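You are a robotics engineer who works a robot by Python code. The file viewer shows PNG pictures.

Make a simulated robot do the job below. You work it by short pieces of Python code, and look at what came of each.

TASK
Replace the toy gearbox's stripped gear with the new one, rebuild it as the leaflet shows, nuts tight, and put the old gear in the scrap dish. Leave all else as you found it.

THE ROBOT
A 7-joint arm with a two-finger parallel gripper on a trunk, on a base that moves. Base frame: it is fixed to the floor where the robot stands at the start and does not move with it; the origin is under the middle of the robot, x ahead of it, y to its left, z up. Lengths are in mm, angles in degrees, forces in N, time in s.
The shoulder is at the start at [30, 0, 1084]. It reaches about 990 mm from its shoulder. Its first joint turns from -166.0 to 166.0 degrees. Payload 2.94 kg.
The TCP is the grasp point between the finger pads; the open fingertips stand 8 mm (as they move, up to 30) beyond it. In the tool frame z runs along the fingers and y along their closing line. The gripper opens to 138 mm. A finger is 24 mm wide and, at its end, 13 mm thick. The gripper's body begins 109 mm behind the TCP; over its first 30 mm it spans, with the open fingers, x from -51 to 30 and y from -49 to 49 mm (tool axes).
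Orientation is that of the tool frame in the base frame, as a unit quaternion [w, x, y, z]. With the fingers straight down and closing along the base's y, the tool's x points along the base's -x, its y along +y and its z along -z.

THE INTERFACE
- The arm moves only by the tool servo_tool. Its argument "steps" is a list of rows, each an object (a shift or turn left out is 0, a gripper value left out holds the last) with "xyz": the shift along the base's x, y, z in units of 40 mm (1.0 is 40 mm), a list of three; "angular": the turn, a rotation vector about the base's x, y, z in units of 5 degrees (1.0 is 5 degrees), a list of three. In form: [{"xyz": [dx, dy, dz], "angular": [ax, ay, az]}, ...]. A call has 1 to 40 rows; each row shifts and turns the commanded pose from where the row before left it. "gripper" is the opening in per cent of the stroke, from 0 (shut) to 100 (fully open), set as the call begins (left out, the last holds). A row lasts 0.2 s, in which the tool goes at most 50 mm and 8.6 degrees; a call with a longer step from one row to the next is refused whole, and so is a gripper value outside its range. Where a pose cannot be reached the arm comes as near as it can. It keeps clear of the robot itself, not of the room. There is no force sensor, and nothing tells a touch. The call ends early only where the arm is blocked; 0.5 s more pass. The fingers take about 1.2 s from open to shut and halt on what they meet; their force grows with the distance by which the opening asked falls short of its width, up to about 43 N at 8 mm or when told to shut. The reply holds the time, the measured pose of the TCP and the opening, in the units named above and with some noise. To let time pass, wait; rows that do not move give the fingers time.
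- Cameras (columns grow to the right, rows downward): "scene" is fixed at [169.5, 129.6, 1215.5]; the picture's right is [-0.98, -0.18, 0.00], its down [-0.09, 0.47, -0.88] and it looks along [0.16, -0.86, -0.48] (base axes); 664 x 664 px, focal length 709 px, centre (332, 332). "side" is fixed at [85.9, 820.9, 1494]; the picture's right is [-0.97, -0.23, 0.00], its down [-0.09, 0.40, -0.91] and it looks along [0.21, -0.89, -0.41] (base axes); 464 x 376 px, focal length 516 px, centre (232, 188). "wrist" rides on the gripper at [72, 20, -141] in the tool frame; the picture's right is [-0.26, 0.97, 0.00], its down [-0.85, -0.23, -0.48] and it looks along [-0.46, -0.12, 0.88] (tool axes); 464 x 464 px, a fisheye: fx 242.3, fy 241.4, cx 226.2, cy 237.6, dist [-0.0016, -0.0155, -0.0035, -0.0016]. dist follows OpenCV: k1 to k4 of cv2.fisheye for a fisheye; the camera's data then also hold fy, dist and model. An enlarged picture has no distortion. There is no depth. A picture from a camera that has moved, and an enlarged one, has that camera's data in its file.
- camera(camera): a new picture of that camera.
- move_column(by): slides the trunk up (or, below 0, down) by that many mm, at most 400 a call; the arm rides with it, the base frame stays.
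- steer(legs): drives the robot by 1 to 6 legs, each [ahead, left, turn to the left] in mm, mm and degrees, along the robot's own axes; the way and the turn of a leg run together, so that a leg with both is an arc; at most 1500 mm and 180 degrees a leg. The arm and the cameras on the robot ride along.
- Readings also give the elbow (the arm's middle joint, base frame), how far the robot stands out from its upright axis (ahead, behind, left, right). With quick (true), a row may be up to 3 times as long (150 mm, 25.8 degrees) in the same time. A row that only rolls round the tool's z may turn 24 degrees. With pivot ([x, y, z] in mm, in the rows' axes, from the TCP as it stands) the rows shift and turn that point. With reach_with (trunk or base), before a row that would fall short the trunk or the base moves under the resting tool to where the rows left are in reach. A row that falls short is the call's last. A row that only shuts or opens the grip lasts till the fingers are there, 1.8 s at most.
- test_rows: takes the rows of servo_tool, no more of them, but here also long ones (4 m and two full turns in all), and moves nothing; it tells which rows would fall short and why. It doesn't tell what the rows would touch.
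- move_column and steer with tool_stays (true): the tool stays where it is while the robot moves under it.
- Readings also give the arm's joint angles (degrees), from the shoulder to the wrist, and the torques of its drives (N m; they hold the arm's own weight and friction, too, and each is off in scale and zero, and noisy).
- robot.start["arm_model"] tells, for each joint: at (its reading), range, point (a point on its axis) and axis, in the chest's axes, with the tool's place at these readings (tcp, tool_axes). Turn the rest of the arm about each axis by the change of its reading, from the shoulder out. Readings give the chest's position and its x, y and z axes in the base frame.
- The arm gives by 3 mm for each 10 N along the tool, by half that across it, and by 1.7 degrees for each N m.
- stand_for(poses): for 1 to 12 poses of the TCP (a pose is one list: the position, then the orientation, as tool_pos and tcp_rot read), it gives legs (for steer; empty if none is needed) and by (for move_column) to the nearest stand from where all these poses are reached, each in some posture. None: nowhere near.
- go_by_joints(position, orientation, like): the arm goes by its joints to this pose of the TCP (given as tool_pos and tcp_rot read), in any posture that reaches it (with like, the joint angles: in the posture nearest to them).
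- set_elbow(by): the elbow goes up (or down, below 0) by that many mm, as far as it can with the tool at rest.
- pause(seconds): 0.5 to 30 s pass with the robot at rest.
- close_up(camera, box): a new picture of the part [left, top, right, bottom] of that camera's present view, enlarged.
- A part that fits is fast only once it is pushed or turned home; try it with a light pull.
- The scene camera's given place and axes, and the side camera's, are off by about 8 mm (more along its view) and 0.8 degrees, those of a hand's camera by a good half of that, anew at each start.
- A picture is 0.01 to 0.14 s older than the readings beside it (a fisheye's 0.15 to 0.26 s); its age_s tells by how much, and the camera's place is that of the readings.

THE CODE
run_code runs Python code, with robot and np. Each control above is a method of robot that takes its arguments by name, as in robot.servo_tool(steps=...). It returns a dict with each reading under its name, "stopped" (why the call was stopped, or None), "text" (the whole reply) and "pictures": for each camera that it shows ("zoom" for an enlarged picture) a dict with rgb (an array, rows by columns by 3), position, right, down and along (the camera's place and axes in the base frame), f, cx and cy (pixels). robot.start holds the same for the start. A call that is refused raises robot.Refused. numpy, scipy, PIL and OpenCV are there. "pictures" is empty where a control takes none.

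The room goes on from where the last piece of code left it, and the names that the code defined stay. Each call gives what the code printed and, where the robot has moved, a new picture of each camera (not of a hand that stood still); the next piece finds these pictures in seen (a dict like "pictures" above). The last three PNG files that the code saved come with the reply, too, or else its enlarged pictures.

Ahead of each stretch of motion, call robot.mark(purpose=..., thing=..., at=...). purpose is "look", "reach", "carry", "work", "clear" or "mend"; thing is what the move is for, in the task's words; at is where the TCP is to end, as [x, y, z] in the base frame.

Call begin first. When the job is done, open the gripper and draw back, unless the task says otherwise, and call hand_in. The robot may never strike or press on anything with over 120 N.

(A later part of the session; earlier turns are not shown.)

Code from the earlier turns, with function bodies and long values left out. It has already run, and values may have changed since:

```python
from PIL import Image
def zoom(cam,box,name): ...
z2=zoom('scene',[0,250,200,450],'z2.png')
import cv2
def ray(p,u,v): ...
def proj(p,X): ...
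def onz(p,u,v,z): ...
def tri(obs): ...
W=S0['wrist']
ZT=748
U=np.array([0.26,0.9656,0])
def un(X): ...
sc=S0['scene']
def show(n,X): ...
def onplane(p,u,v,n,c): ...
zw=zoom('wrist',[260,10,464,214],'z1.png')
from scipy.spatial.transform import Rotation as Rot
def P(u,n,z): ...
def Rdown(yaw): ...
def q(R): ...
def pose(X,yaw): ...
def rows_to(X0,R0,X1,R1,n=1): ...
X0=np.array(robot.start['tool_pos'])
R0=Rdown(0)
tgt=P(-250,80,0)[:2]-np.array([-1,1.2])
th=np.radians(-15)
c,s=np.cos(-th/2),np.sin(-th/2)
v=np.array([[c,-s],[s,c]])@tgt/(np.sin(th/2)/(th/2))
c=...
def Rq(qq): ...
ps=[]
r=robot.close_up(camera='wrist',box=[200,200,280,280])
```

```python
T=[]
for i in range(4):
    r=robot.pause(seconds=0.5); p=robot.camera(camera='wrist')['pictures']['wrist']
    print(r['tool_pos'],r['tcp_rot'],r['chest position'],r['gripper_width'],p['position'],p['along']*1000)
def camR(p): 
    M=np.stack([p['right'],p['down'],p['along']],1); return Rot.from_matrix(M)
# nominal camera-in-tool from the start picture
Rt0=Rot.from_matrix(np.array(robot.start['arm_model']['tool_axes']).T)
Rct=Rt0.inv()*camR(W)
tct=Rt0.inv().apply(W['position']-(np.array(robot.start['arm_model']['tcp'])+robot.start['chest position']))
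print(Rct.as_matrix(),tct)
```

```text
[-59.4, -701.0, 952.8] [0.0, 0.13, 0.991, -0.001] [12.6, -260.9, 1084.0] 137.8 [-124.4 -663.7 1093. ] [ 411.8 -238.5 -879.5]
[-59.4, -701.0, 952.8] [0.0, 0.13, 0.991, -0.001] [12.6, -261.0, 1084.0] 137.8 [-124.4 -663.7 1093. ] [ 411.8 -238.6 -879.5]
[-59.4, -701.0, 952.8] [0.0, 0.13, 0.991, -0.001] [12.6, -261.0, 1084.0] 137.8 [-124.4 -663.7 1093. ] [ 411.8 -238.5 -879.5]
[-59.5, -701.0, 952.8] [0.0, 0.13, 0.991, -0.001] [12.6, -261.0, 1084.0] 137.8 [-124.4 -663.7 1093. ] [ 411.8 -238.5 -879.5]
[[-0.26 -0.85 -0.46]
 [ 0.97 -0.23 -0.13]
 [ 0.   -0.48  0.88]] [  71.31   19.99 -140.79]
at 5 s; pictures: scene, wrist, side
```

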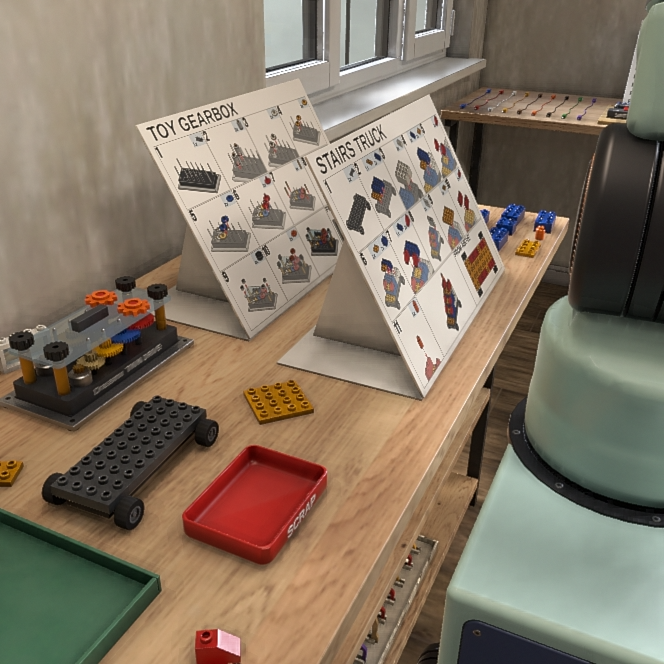

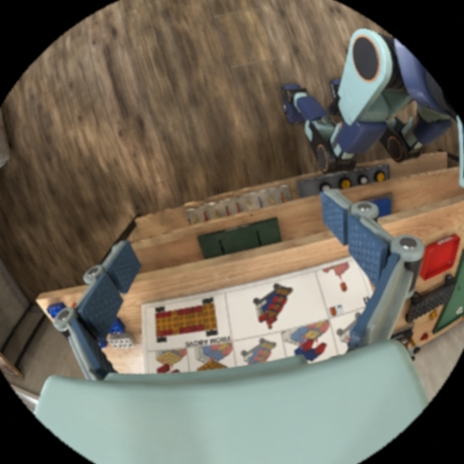

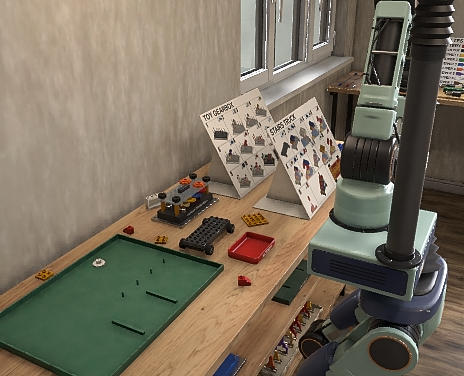

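```python
from scipy.spatial.transform import Slerp
LOG=[]
def toolpose(p=None):
    if p is None: p=robot.camera(camera='wrist')['pictures']['wrist']
    R=camR(p)*Rct.inv(); return np.array(p['position'])-R.apply(tct),R
def yawof(R):
    M=(R*Rdown(0).inv()); ex=M.apply([1,0,0]); return np.degrees(np.arctan2(ex[1],ex[0]))
def tilt(R): return np.degrees(R.apply([0,0,1])[:2])
CMD={'X':toolpose()[0],'yaw':-15.03}
def bez(pts,n=200):
    pts=[np.array(a,float) for a in pts]; t=np.linspace(0,1,n)[:,None]
    L=[np.tile(a,(n,1)) for a in pts]
    while len(L)>1: L=[(1-t)*a+t*b for a,b in zip(L[:-1],L[1:])]
    return L[0]
def mkrows(path,dyaw=0,v=40,w=8.0,ease=True,yspan=(0,1)):
    path=np.array(path,float); s=np.r_[0,np.cumsum(np.linalg.norm(np.diff(path,axis=0),axis=1))]; L=s[-1]
    for n in range(1,200):
        t=np.linspace(0,1,n+1)
        f=(0.45*t+0.55*(3*t**2-2*t**3)) if ease else t
        g=np.clip((f-yspan[0])/(yspan[1]-yspan[0]),0,1)
        if np.max(np.diff(f))*L<=v and np.max(np.diff(g))*abs(dyaw)<=w: break
    Xs=np.stack([np.interp(f*L,s,path[:,i]) for i in range(3)],1) if L>1e-9 else np.tile(path[0],(n+1,1))
    return [{'xyz':((Xs[i+1]-Xs[i])/40).tolist(),'angular':[0,0,float((g[i+1]-g[i])*dyaw/5)]} for i in range(n)]
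def report(r):
    X,R=toolpose()
    print('t',r['time_s'],'stopped',r['stopped'],'grip',r['gripper_width'],'read',un(np.array(r['tool_pos'])),'cam-tcp',un(X),'cmd',un(CMD['X']),'yaw %.2f/%.2f'%(yawof(R),CMD['yaw']),'tilt',tilt(R))
    print('   J',r['joint angles'],'tq',r['joint torques'],'chest',r['chest position'])
    LOG.append((r['time_s'],np.array(r['tool_pos']),X,R,CMD['X'].copy(),CMD['yaw'],r['joint angles'],r['joint torques'],r['gripper_width']))
def run(rows,grip=None,quiet=False,**kw):
    r=None
    for i in range(0,len(rows),40):
        ch=rows[i:i+40]
        a=dict(steps=ch,**kw)
        if grip is not None and i==0: a['gripper']=float(grip)
        r=robot.servo_tool(**a)
        CMD['X']=CMD['X']+40*np.sum([x.get('xyz',[0,0,0]) for x in ch],0)
        CMD['yaw']+=5*sum(x.get('angular',[0,0,0])[2] for x in ch)
        if r['stopped']:
            report(r); raise RuntimeError('stopped: '+r['text'])
    if not quiet: report(r)
    return r
look1=P(-345,610,950)
rows=mkrows(bez([CMD['X'],P(-420,330,1000),P(-330,400,1000),look1]),0,v=48)
print(len(rows),robot.test_rows(steps=rows)['text'])
robot.mark(purpose='reach',thing='orange sprocket of the gearbox',at=look1.tolist())
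r=run(rows)
```

```text
17 every row is in reach
t 8.8 stopped None grip 137.8 read [-343.24  611.78  949.9 ] cam-tcp [-344.55  610.58  951.9 ] cmd [-344.99  609.99  950.  ] yaw -15.02/-15.03 tilt [-0.24  0.05]
   J [33.3, 31.1, 30.7, 95.2, -18.0, 58.9, 3.2] tq [-0.64, -17.14, 4.01, -6.78, 0.1, -0.11, -0.07] chest [12.4, -260.9, 1083.7]
at 9 s; pictures: scene, wrist, side
```

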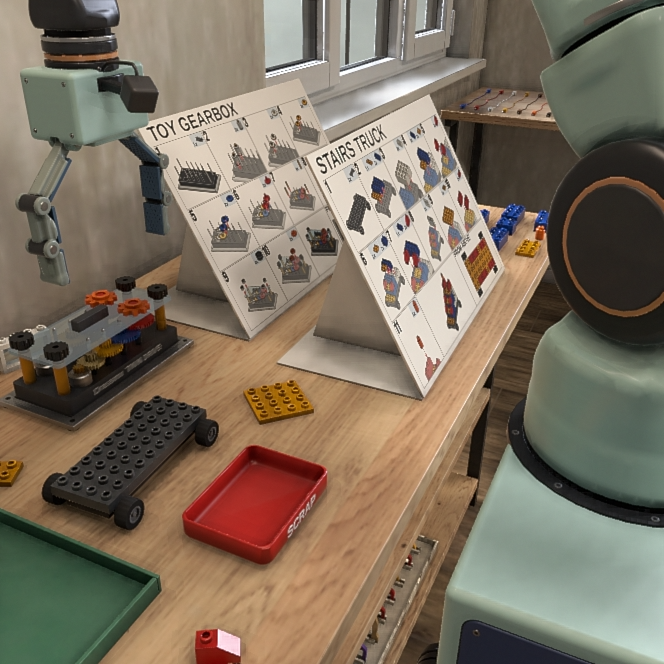

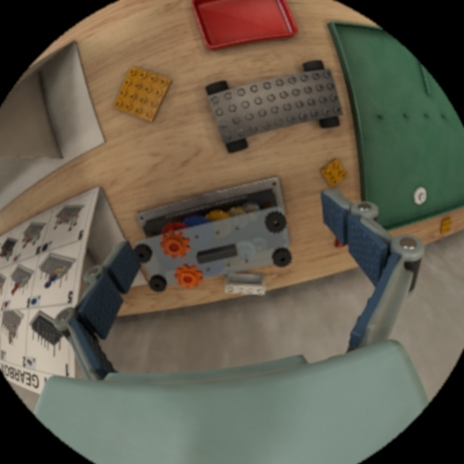

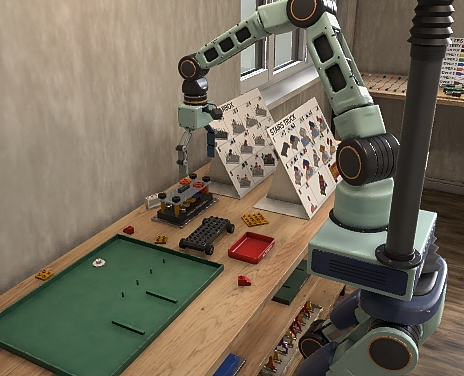

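```python
V={}
def snap(key,cam,box,name=None):
    r=robot.close_up(camera=cam,box=[float(b) for b in box]); p=r['pictures']['zoom']; V[key]=p
    if name: Image.fromarray(p['rgb']).save(name)
    return p
def big(p,name,s=2):
    im=Image.fromarray(p['rgb']); im.resize((im.width*s,im.height*s),Image.BICUBIC).save(name)
V['w1']=seen['wrist']; V['sc1']=seen['scene']; V['sd1']=seen['side']
big(snap('w1L','wrist',[128,200,228,300]),'z1.png')
big(snap('w1R','wrist',[205,172,305,272]),'z2.png')
big(snap('w1A','wrist',[120,140,310,330]),'z3.png')
snap('w1tray','wrist',[340,60,464,230]); snap('w1new','wrist',[385,160,460,235])
snap('w1leaf','wrist',[0,170,150,420]); snap('w1dish','wrist',[180,0,310,130])
print({k:(V[k]['f'],V[k]['cx'],V[k]['cy']) for k in V})
```

```text
{'w1': (242.3, 226.2, 237.6), 'sc1': (709.1, 332.0, 332.0), 'sd1': (516.5, 232.0, 188.0), 'w1L': (1035.6, 455.9, 172.6), 'w1R': (1058.9, 96.0, 306.2), 'w1A': (517.8, 262.1, 238.9), 'w1tray': (219.9, -7.7, 471.3), 'w1new': (537.5, -415.7, 381.8), 'w1leaf': (179.3, 384.2, 79.4), 'w1dish': (364.8, 177.1, 638.6)}
at 9 s; pictures: z1.png, z2.png, z3.png
```

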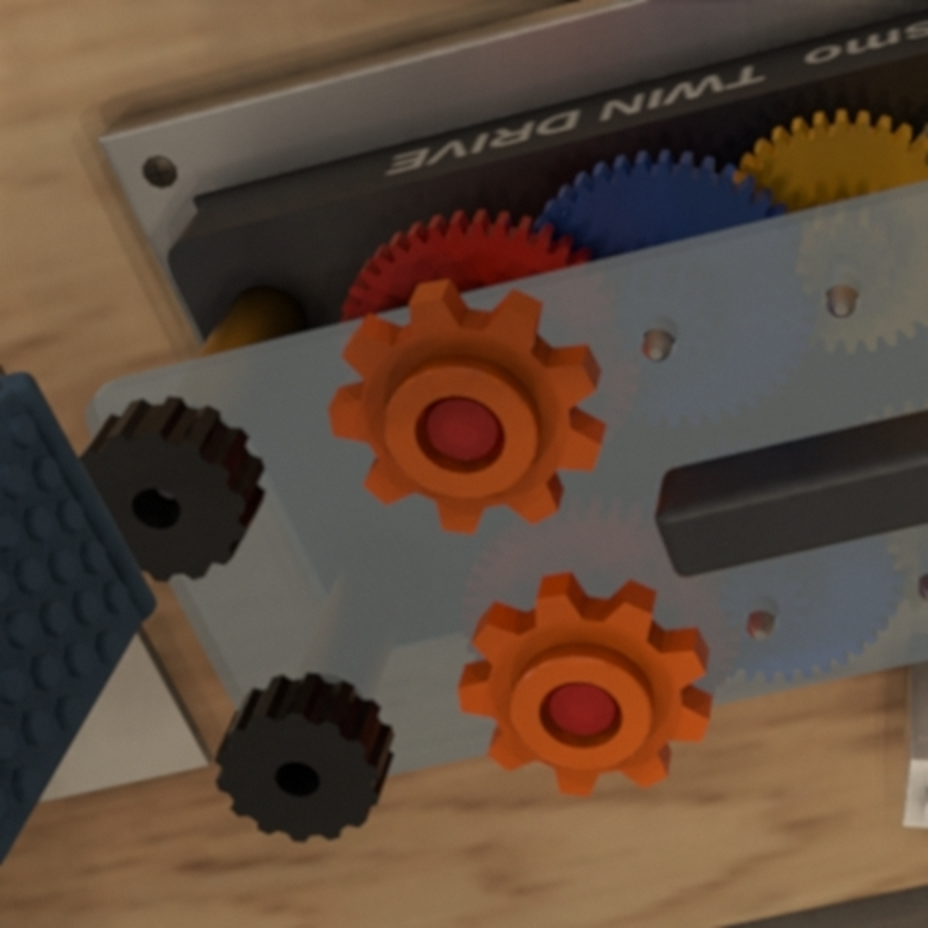

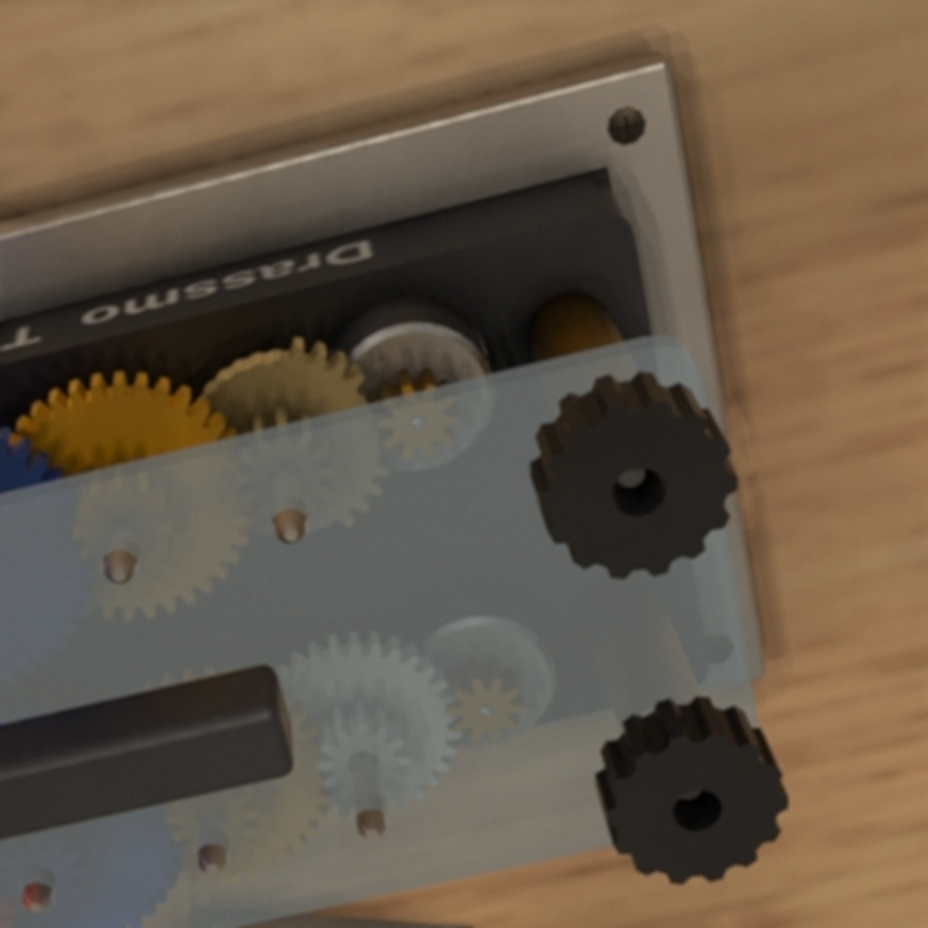

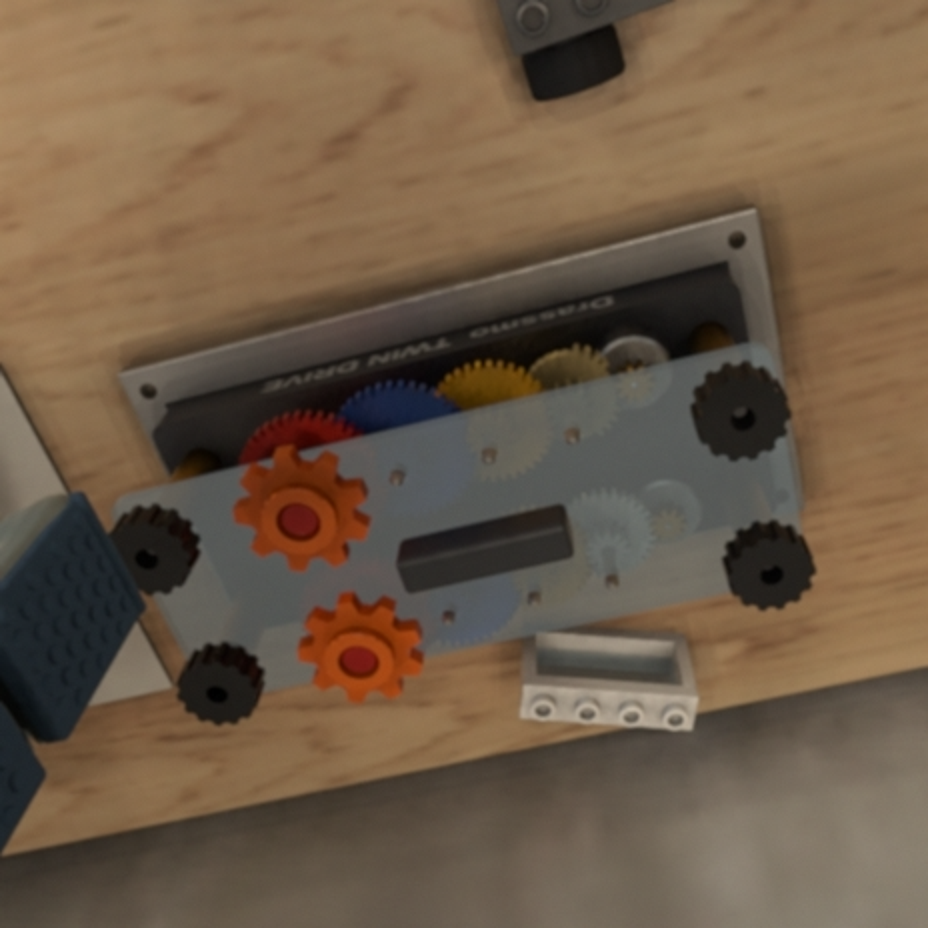

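```python
snap('sA','scene',[0,310,111,421],'z1.png')
snap('sB','scene',[80,260,191,371],'z2.png')
snap('sH1','scene',[0,50,250,300],'z3.png')
```

```text
at 9 s; pictures: z1.png, z2.png, z3.png
```

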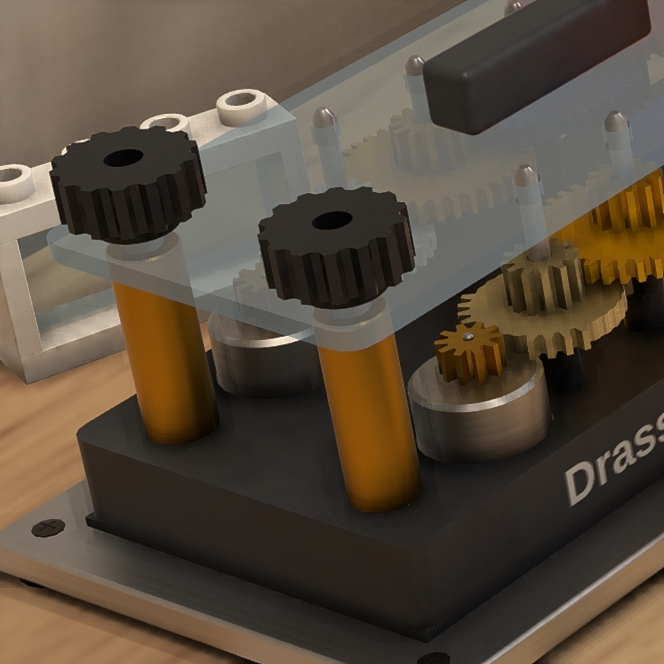

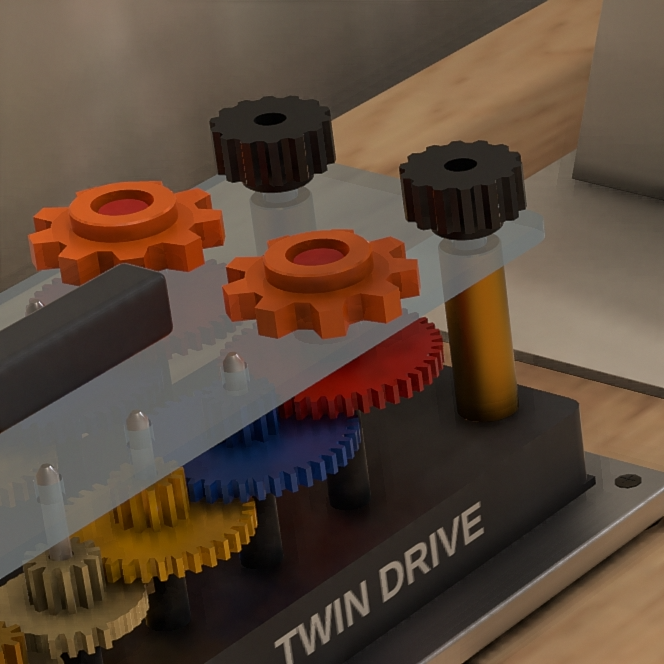

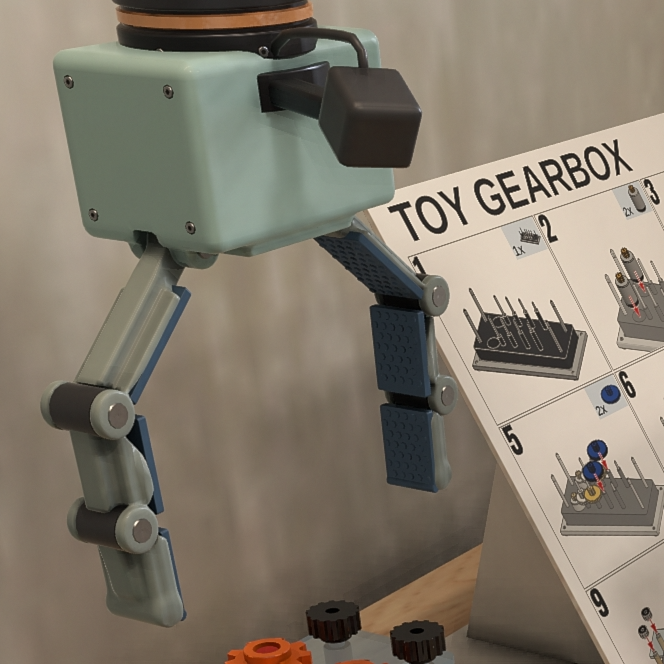

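```python
OBS={}
def add(pt,key,u,v,s=1): OBS.setdefault(pt,{})[key]=(u/s,v/s)
for pt,(a,b) in {'nutC':(156,508),'nutD':(297,779),'sprN':(460,433),'sprF':(581,713),'pinBN':(658,348),'pinYN':(842,304),'pinBF':(762,627),'scrC':(160,171)}.items(): add(pt,'w1L',a,b,2)
for pt,(a,b) in {'nutA':(638,491),'nutB':(697,810),'pinYN':(119,571),'pinWN':(290,530),'pinBF':(37,899),'pinYF':(213,862),'pinWF':(371,828),'scrA':(626,125),'motN':(418,423),'motF':(485,712)}.items(): add(pt,'w1R',a,b,2)
for pt,(a,b) in {'nutA':(332,221),'nutB':(123,158),'pinWN':(525,167),'pinYN':(616,113),'pinWF':(323,110),'pinYF':(414,58),'motN':(468,337),'scrB':(48,528)}.items(): add(pt,'sA',a,b)
for pt,(a,b) in {'nutC':(460,164),'nutD':(269,119),'sprN':(317,252),'sprF':(122,202),'pinBN':(233,354),'pinYN':(137,412),'pinWN':(47,466),'scrC':(628,481)}.items(): add(pt,'sB',a,b)
V['z2']=z2; add('scrA','z2',240,567)
for pt,o in OBS.items():
    if len(o)>1:
        X,e=tri([(V[k],*o[k]) for k in o]); print(pt,un(X),e)
big(V['w1leaf'],'z1.png'); big(V['w1tray'],'z2.png'); 
snap('sLeaf','scene',[120,100,290,350],'z3.png')
```

```text
nutC [-472.78  676.78  833.66] [6.44, 6.44]
nutD [-476.35  732.57  830.36] [5.53, 5.53]
sprN [-425.58  676.73  833.01] [5.88, 5.88]
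sprF [-427.53  731.06  831.18] [4.93, 4.93]
pinBN [-396.09  675.38  823.52] [5.62, 5.62]
pinYN [-368.05  675.27  823.8 ] [5.34, 5.45, 5.35, 5.44]
pinBF [-324.6   539.86 1093.  ] [0.0, 0.0]
scrC [-485.85  651.38  757.19] [7.35, 7.35]
nutA [-296.08  675.29  836.36] [4.66, 4.66]
nutB [-296.77  728.16  835.84] [3.9, 3.9]
pinWN [-342.03  676.48  824.76] [7.07, 3.58, 3.49]
pinYF [-369.02  728.57  822.47] [4.88, 4.88]
pinWF [-344.03  728.24  822.9 ] [4.58, 4.58]
scrA [-278.61  651.11  759.42] [5.95, 5.95]
motN [-322.01  675.35  798.19] [5.37, 5.37]
at 9 s; pictures: z1.png, z2.png, z3.png
```

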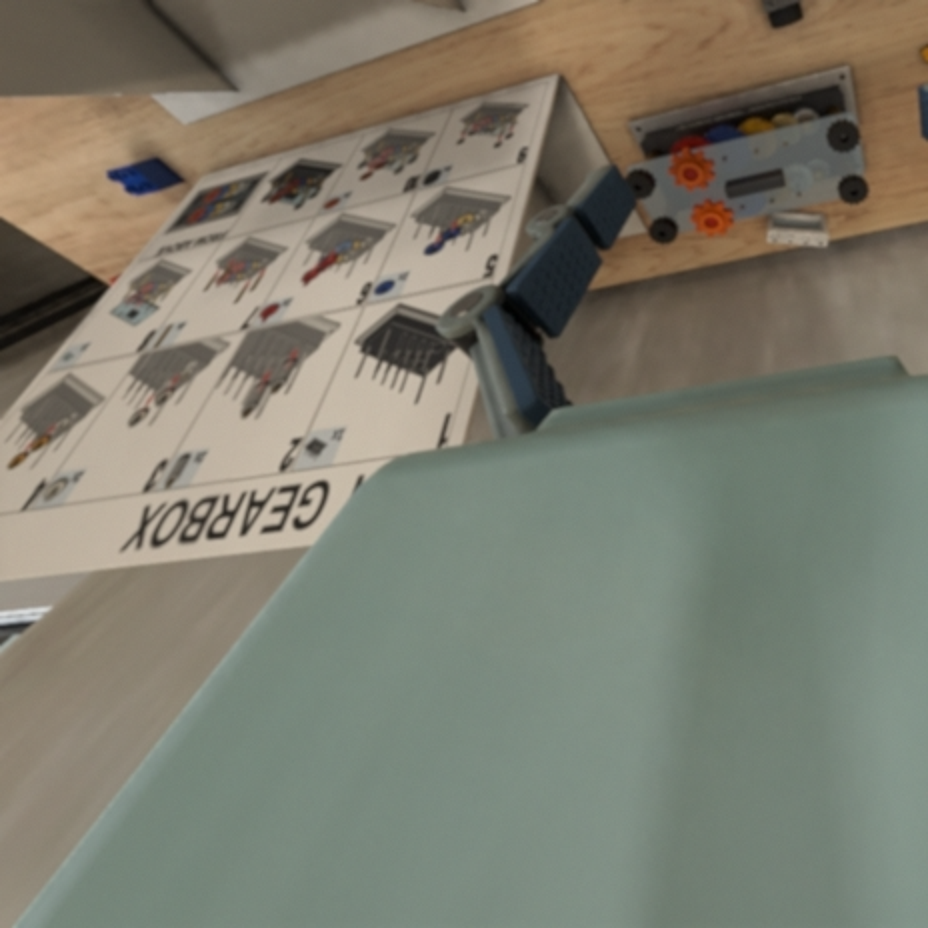

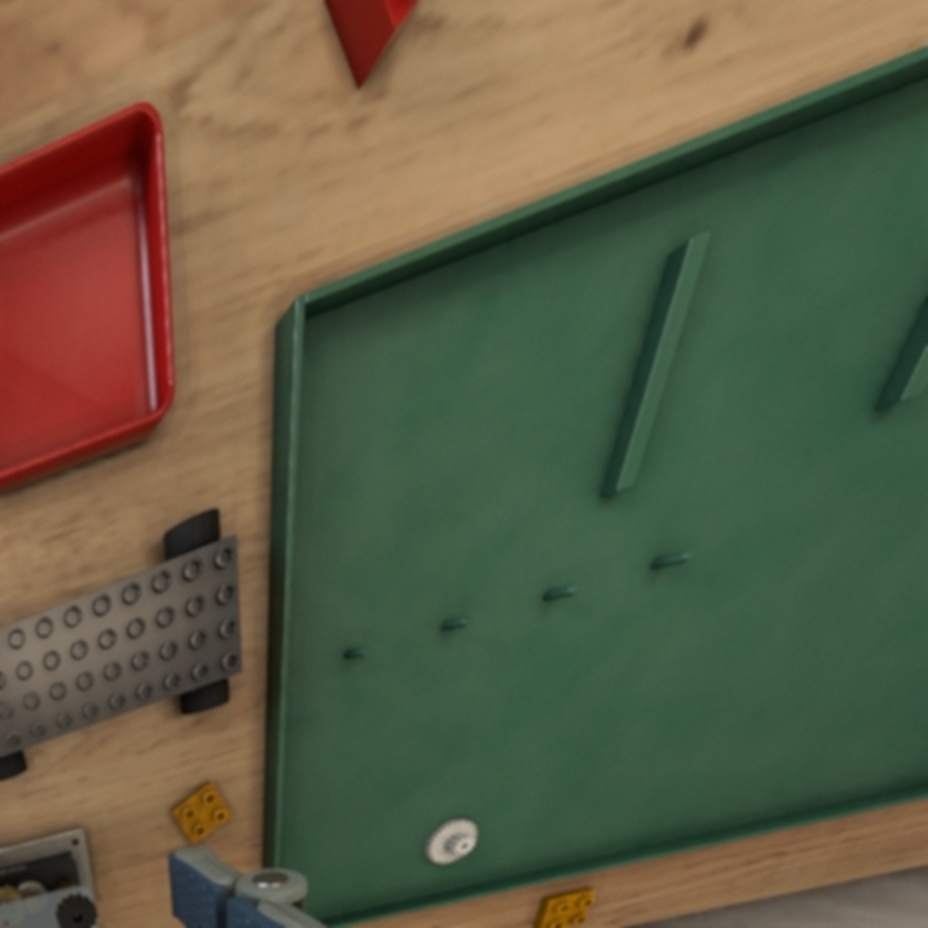

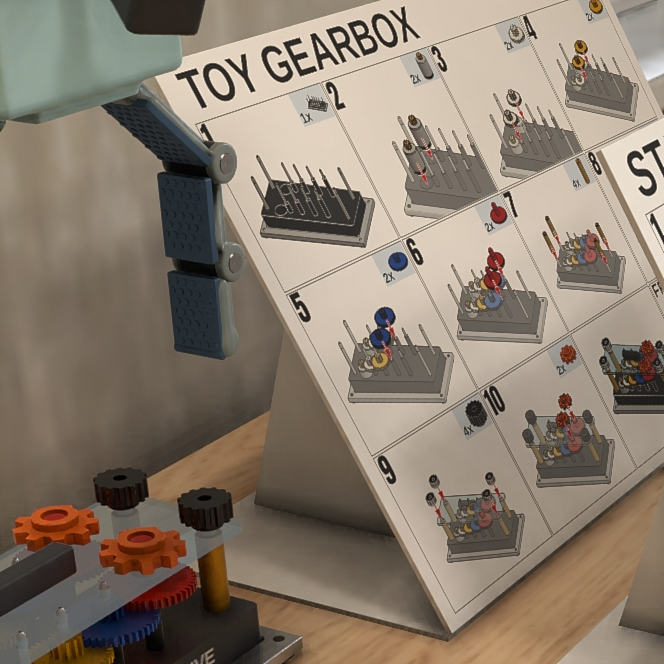

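```python
p=snap('w1leaf2','wrist',[0,200,100,330])
def rectify(p,O,ex,ey,w,h,s):
    # picture of the plane O+a*ex+b*ey, s px per mm
    a,b=np.meshgrid((np.arange(int(w*s))+.5)/s,(np.arange(int(h*s))+.5)/s)
    X=O+a.reshape(-1,1)*ex+b.reshape(-1,1)*ey
    uv=proj(p,X).astype(np.float32)-0.5
    return cv2.remap(p['rgb'],uv[:,0].reshape(a.shape),uv[:,1].reshape(a.shape),cv2.INTER_CUBIC)
pl=V['w1leaf']
b0=onz(pl,557/2,75/2,ZT+1); print('leaf bottom corner',un(b0))
for px in [(467,440),(500,290)]:
    print('leaf edge',un(onplane(pl,px[0]/2,px[1]/2,U,b0@U)))
print('leaf base corner',un(onz(V['w1A'],178/2,690/2,ZT+1)), un(onz(V['w1A'],0,365/2,ZT+1)))
print('table back',un(onz(V['w1A'],0,855/2,ZT)),un(onz(V['w1A'],464,665/2,ZT)))
for n,px in [('peg1',(347,655)),('peg2',(445,627)),('peg3',(547,597)),('peg4',(655,565)),('new',(451,843)),('rail1far',(606,495)),('rail1near',(675,252)),('rail2far',(882,408)),('tray corner',(278,328))]:
    print(n,un(onz(V['w1tray'],px[0]/2,px[1]/2,ZT+3)))
t=P(b0@U,738,1017); ey=(b0-t)/np.linalg.norm(b0-t)
q2=snap('w1leaf3','wrist',[0,225,60,330])
Image.fromarray(rectify(q2,t-U*200+ey*120,-U,ey,260,190,3.5)).save('z1.png')
big(snap('w1fl','wrist',[50,230,200,380]),'z2.png'); big(snap('w1fr','wrist',[300,170,450,320]),'z3.png')
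```

```text
leaf bottom corner [-547.09  576.34  749.  ]
leaf edge [-547.09  720.33  991.79]
leaf edge [-547.09  676.85  924.32]
leaf base corner [-541.89  779.08  749.  ] [-542.02  625.85  749.  ]
table back [-664.63  849.73  748.  ] [-233.43  848.93  748.  ]
peg1 [-89.19 573.15 751.  ]
peg2 [-30.8  573.41 751.  ]
peg3 [ 26.83 573.2  751.  ]
peg4 [ 84.61 572.86 751.  ]
new [  4.03 726.87 751.  ]
rail1far [ 44.22 529.87 751.  ]
rail1near [ 43.21 441.33 751.  ]
rail2far [172.84 529.42 751.  ]
tray corner [-138.76  416.46  751.  ]
at 9 s; pictures: z1.png, z2.png, z3.png
```

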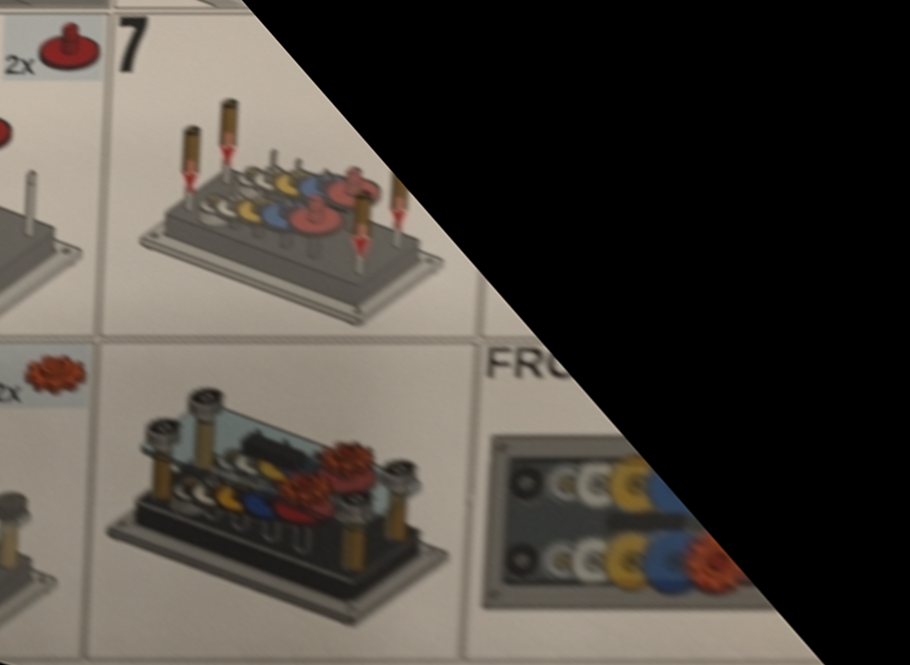

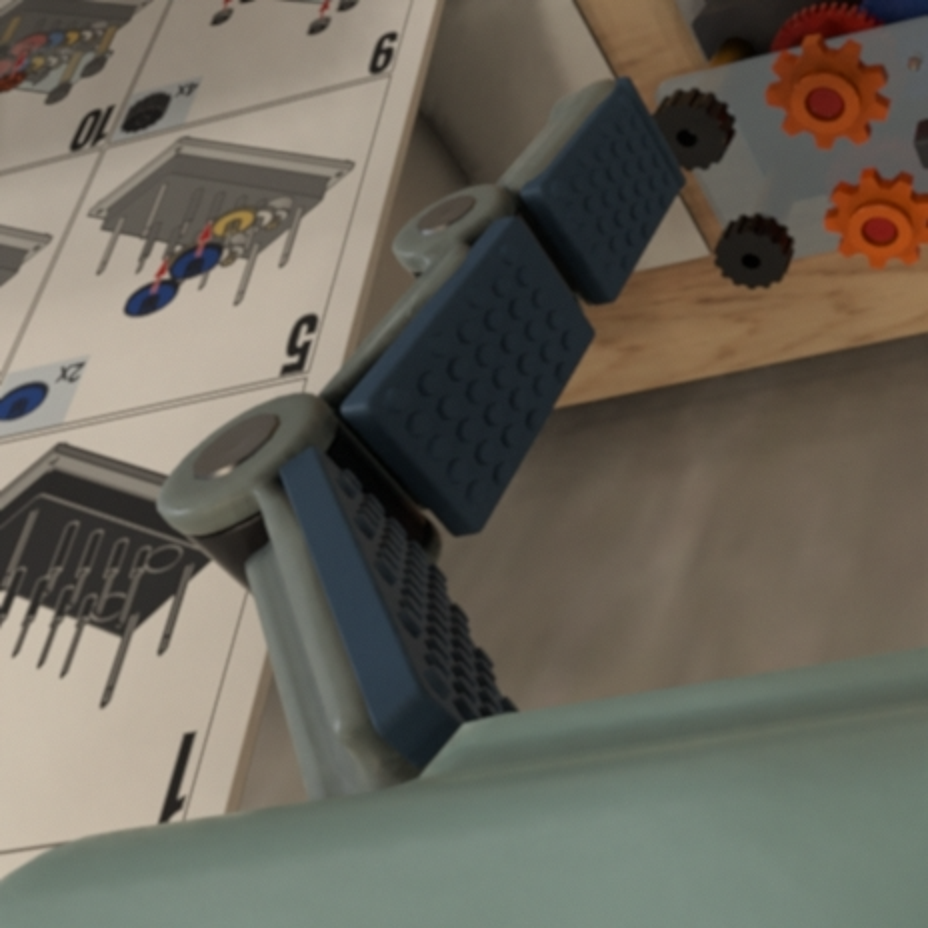

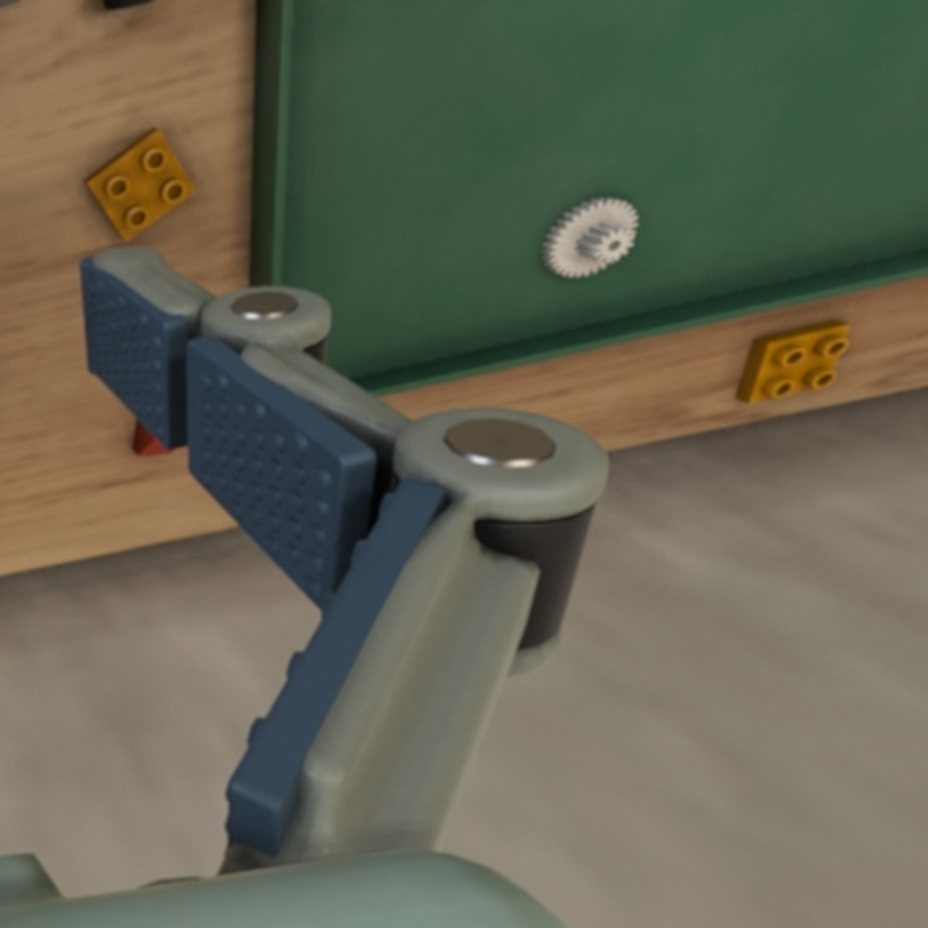

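```python
def goto(X,yaw=None,via=(),grip=None,v=40,w=8.0,yspan=(0,1),quiet=False,test=False):
    dy=0 if yaw is None else yaw-CMD['yaw']
    rows=mkrows(bez([CMD['X'],*via,X]),dy,v=v,w=w,yspan=yspan)
    if test:
        print(len(rows),robot.test_rows(steps=rows[:40])['text']); return
    return run(rows,grip=grip,quiet=quiet)
robot.mark(purpose='reach',thing='near orange sprocket',at=P(-426,677,850).tolist())
r=goto(P(-400,685,922),yaw=-105,grip=62)
```

```text
t 12.1 stopped None grip 85.9 read [-400.48  686.12  921.8 ] cam-tcp [-399.53  686.86  922.22] cmd [-399.99  684.99  922.  ] yaw -105.11/-105.00 tilt [ 0.14 -0.1 ]
   J [19.8, 42.7, 8.4, 75.3, -6.4, 62.4, 79.3] tq [-1.12, -21.81, 1.8, -6.95, 0.04, -0.24, 0.01] chest [12.6, -261.0, 1083.8]
at 12 s; pictures: scene, wrist, side
```

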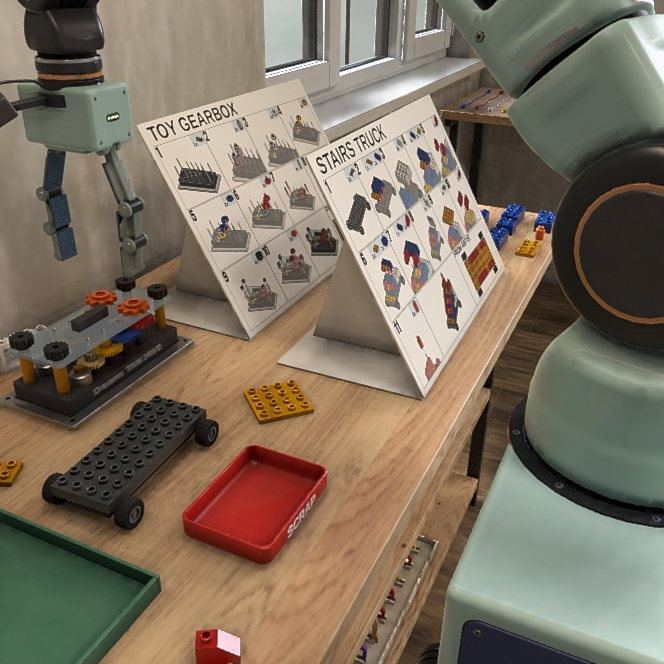

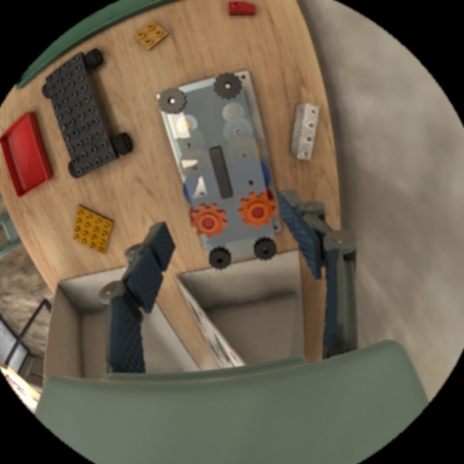

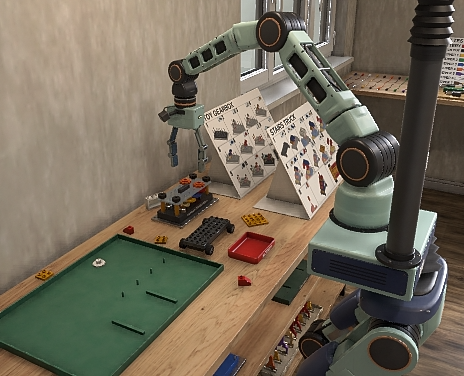

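```python
V['w2']=seen['wrist']; V['sc2']=seen['scene']; V['sd2']=seen['side']
big(snap('w2a','wrist',[150,60,260,170]),'z1.png')
big(snap('w2b','wrist',[180,172,285,277]),'z2.png')
big(snap('w2c','wrist',[160,115,275,230]),'z3.png')
snap('w2leaf','wrist',[150,230,320,400]); snap('w2fl','wrist',[90,210,200,320]); snap('w2fr','wrist',[265,175,375,285]); snap('sH2','scene',[0,60,230,290]); snap('sH2b','scene',[40,185,151,296])
snap('w2top','wrist',[120,0,270,110]); snap('w2left','wrist',[0,40,150,270]); snap('w2win','wrist',[265,90,345,170])
```

```text
at 12 s; pictures: z1.png, z2.png, z3.png
```

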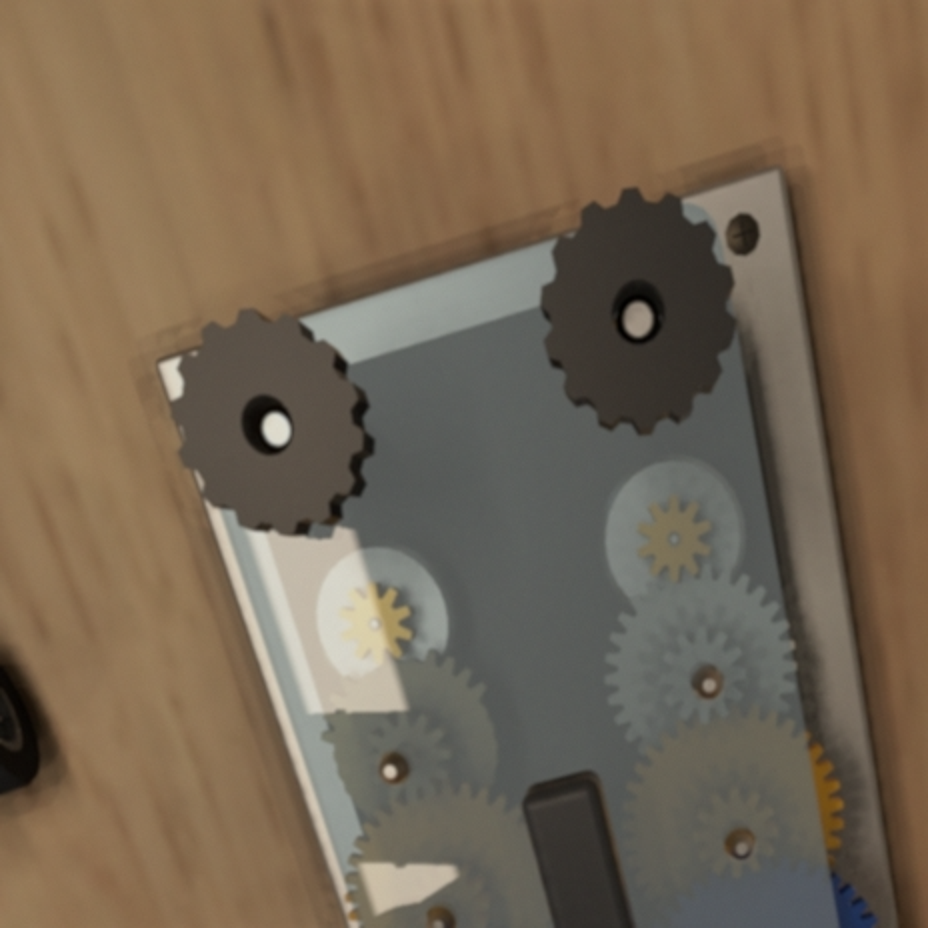

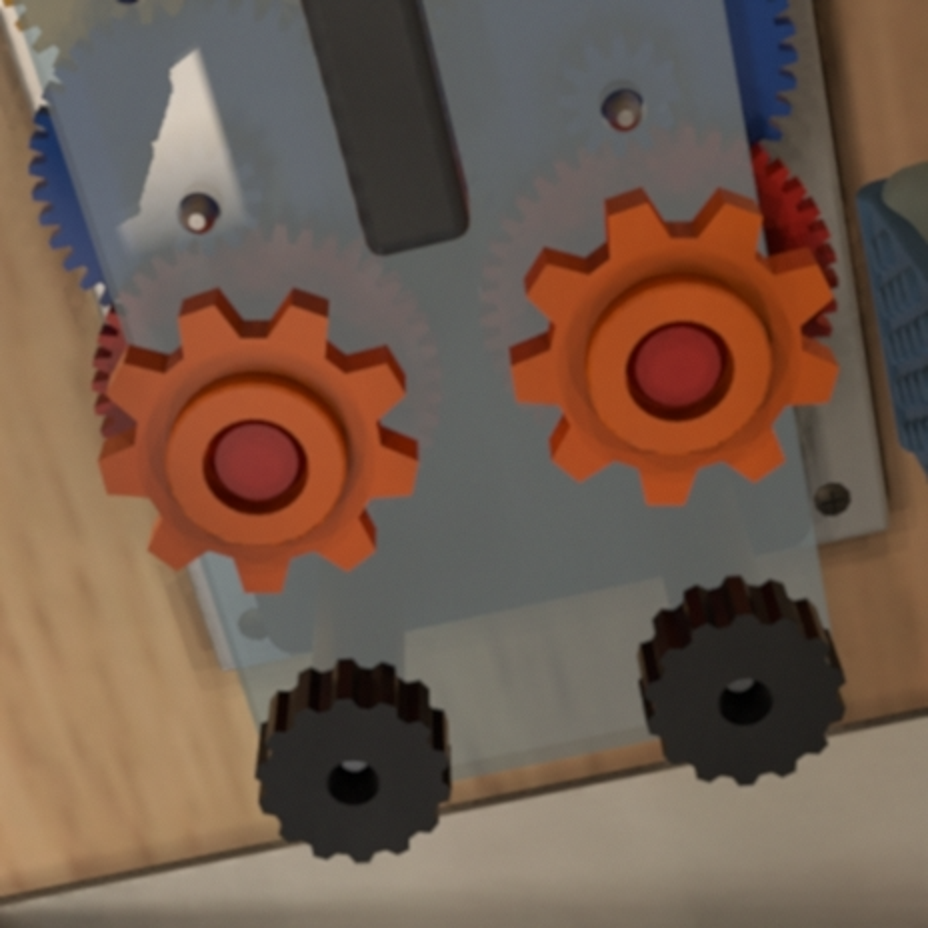

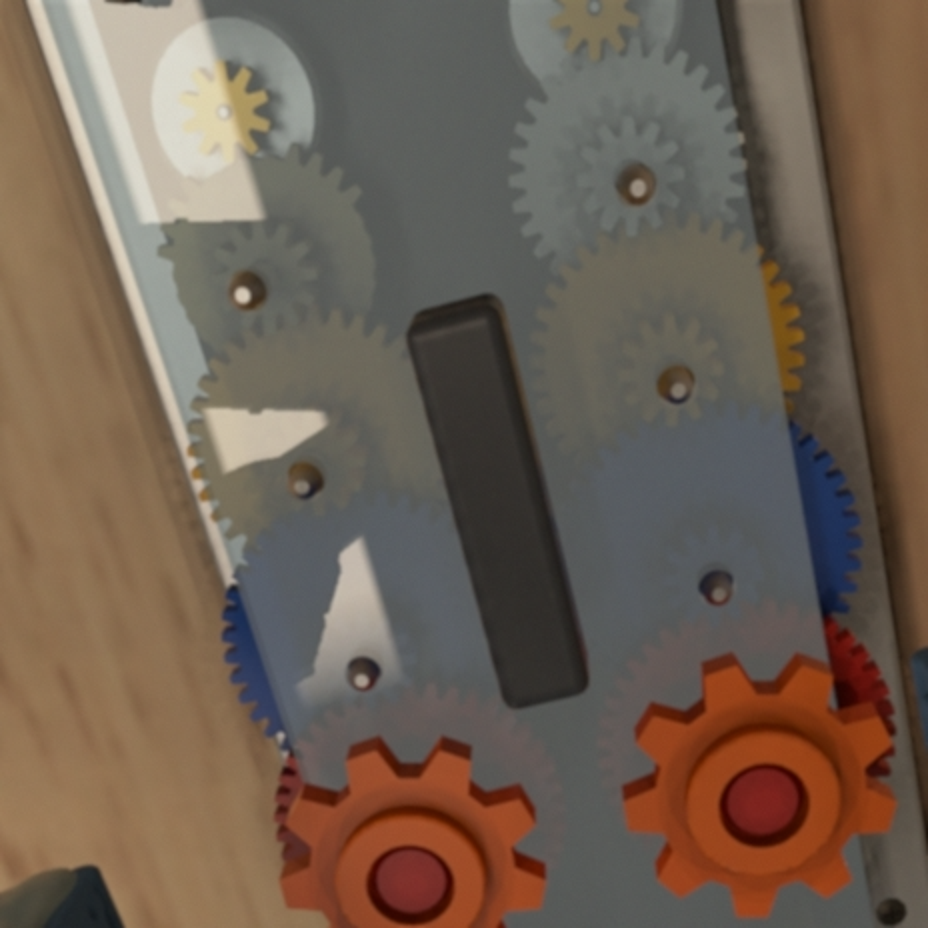

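```python
for pt,(a,b) in {'nutA':(267,425),'nutB':(638,312),'scrB':(742,234),'motN':(375,624),'motF':(674,539),'pinWN':(390,772),'pinWF':(709,685),'pinYF':(742,849)}.items(): add(pt,'w2a',a,b,2)
for pt,(a,b) in {'sprN':(256,467),'sprF':(680,372),'nutC':(353,783),'nutD':(745,702),'scrD':(832,498),'scrC':(255,625),'pinBN':(197,221),'pinBF':(625,117)}.items(): add(pt,'w2b',a,b,2)
for pt,(a,b) in {'pinYN':(302,487),'pinYF':(678,391),'pinWN':(243,295),'pinWF':(638,188)}.items(): add(pt,'w2c',a,b,2)
big(V['w2leaf'],'z1.png'); big(V['w2left'],'z2.png'); Image.fromarray(V['sH2']['rgb']).save('z3.png')
```

```text
at 12 s; pictures: z1.png, z2.png, z3.png
```

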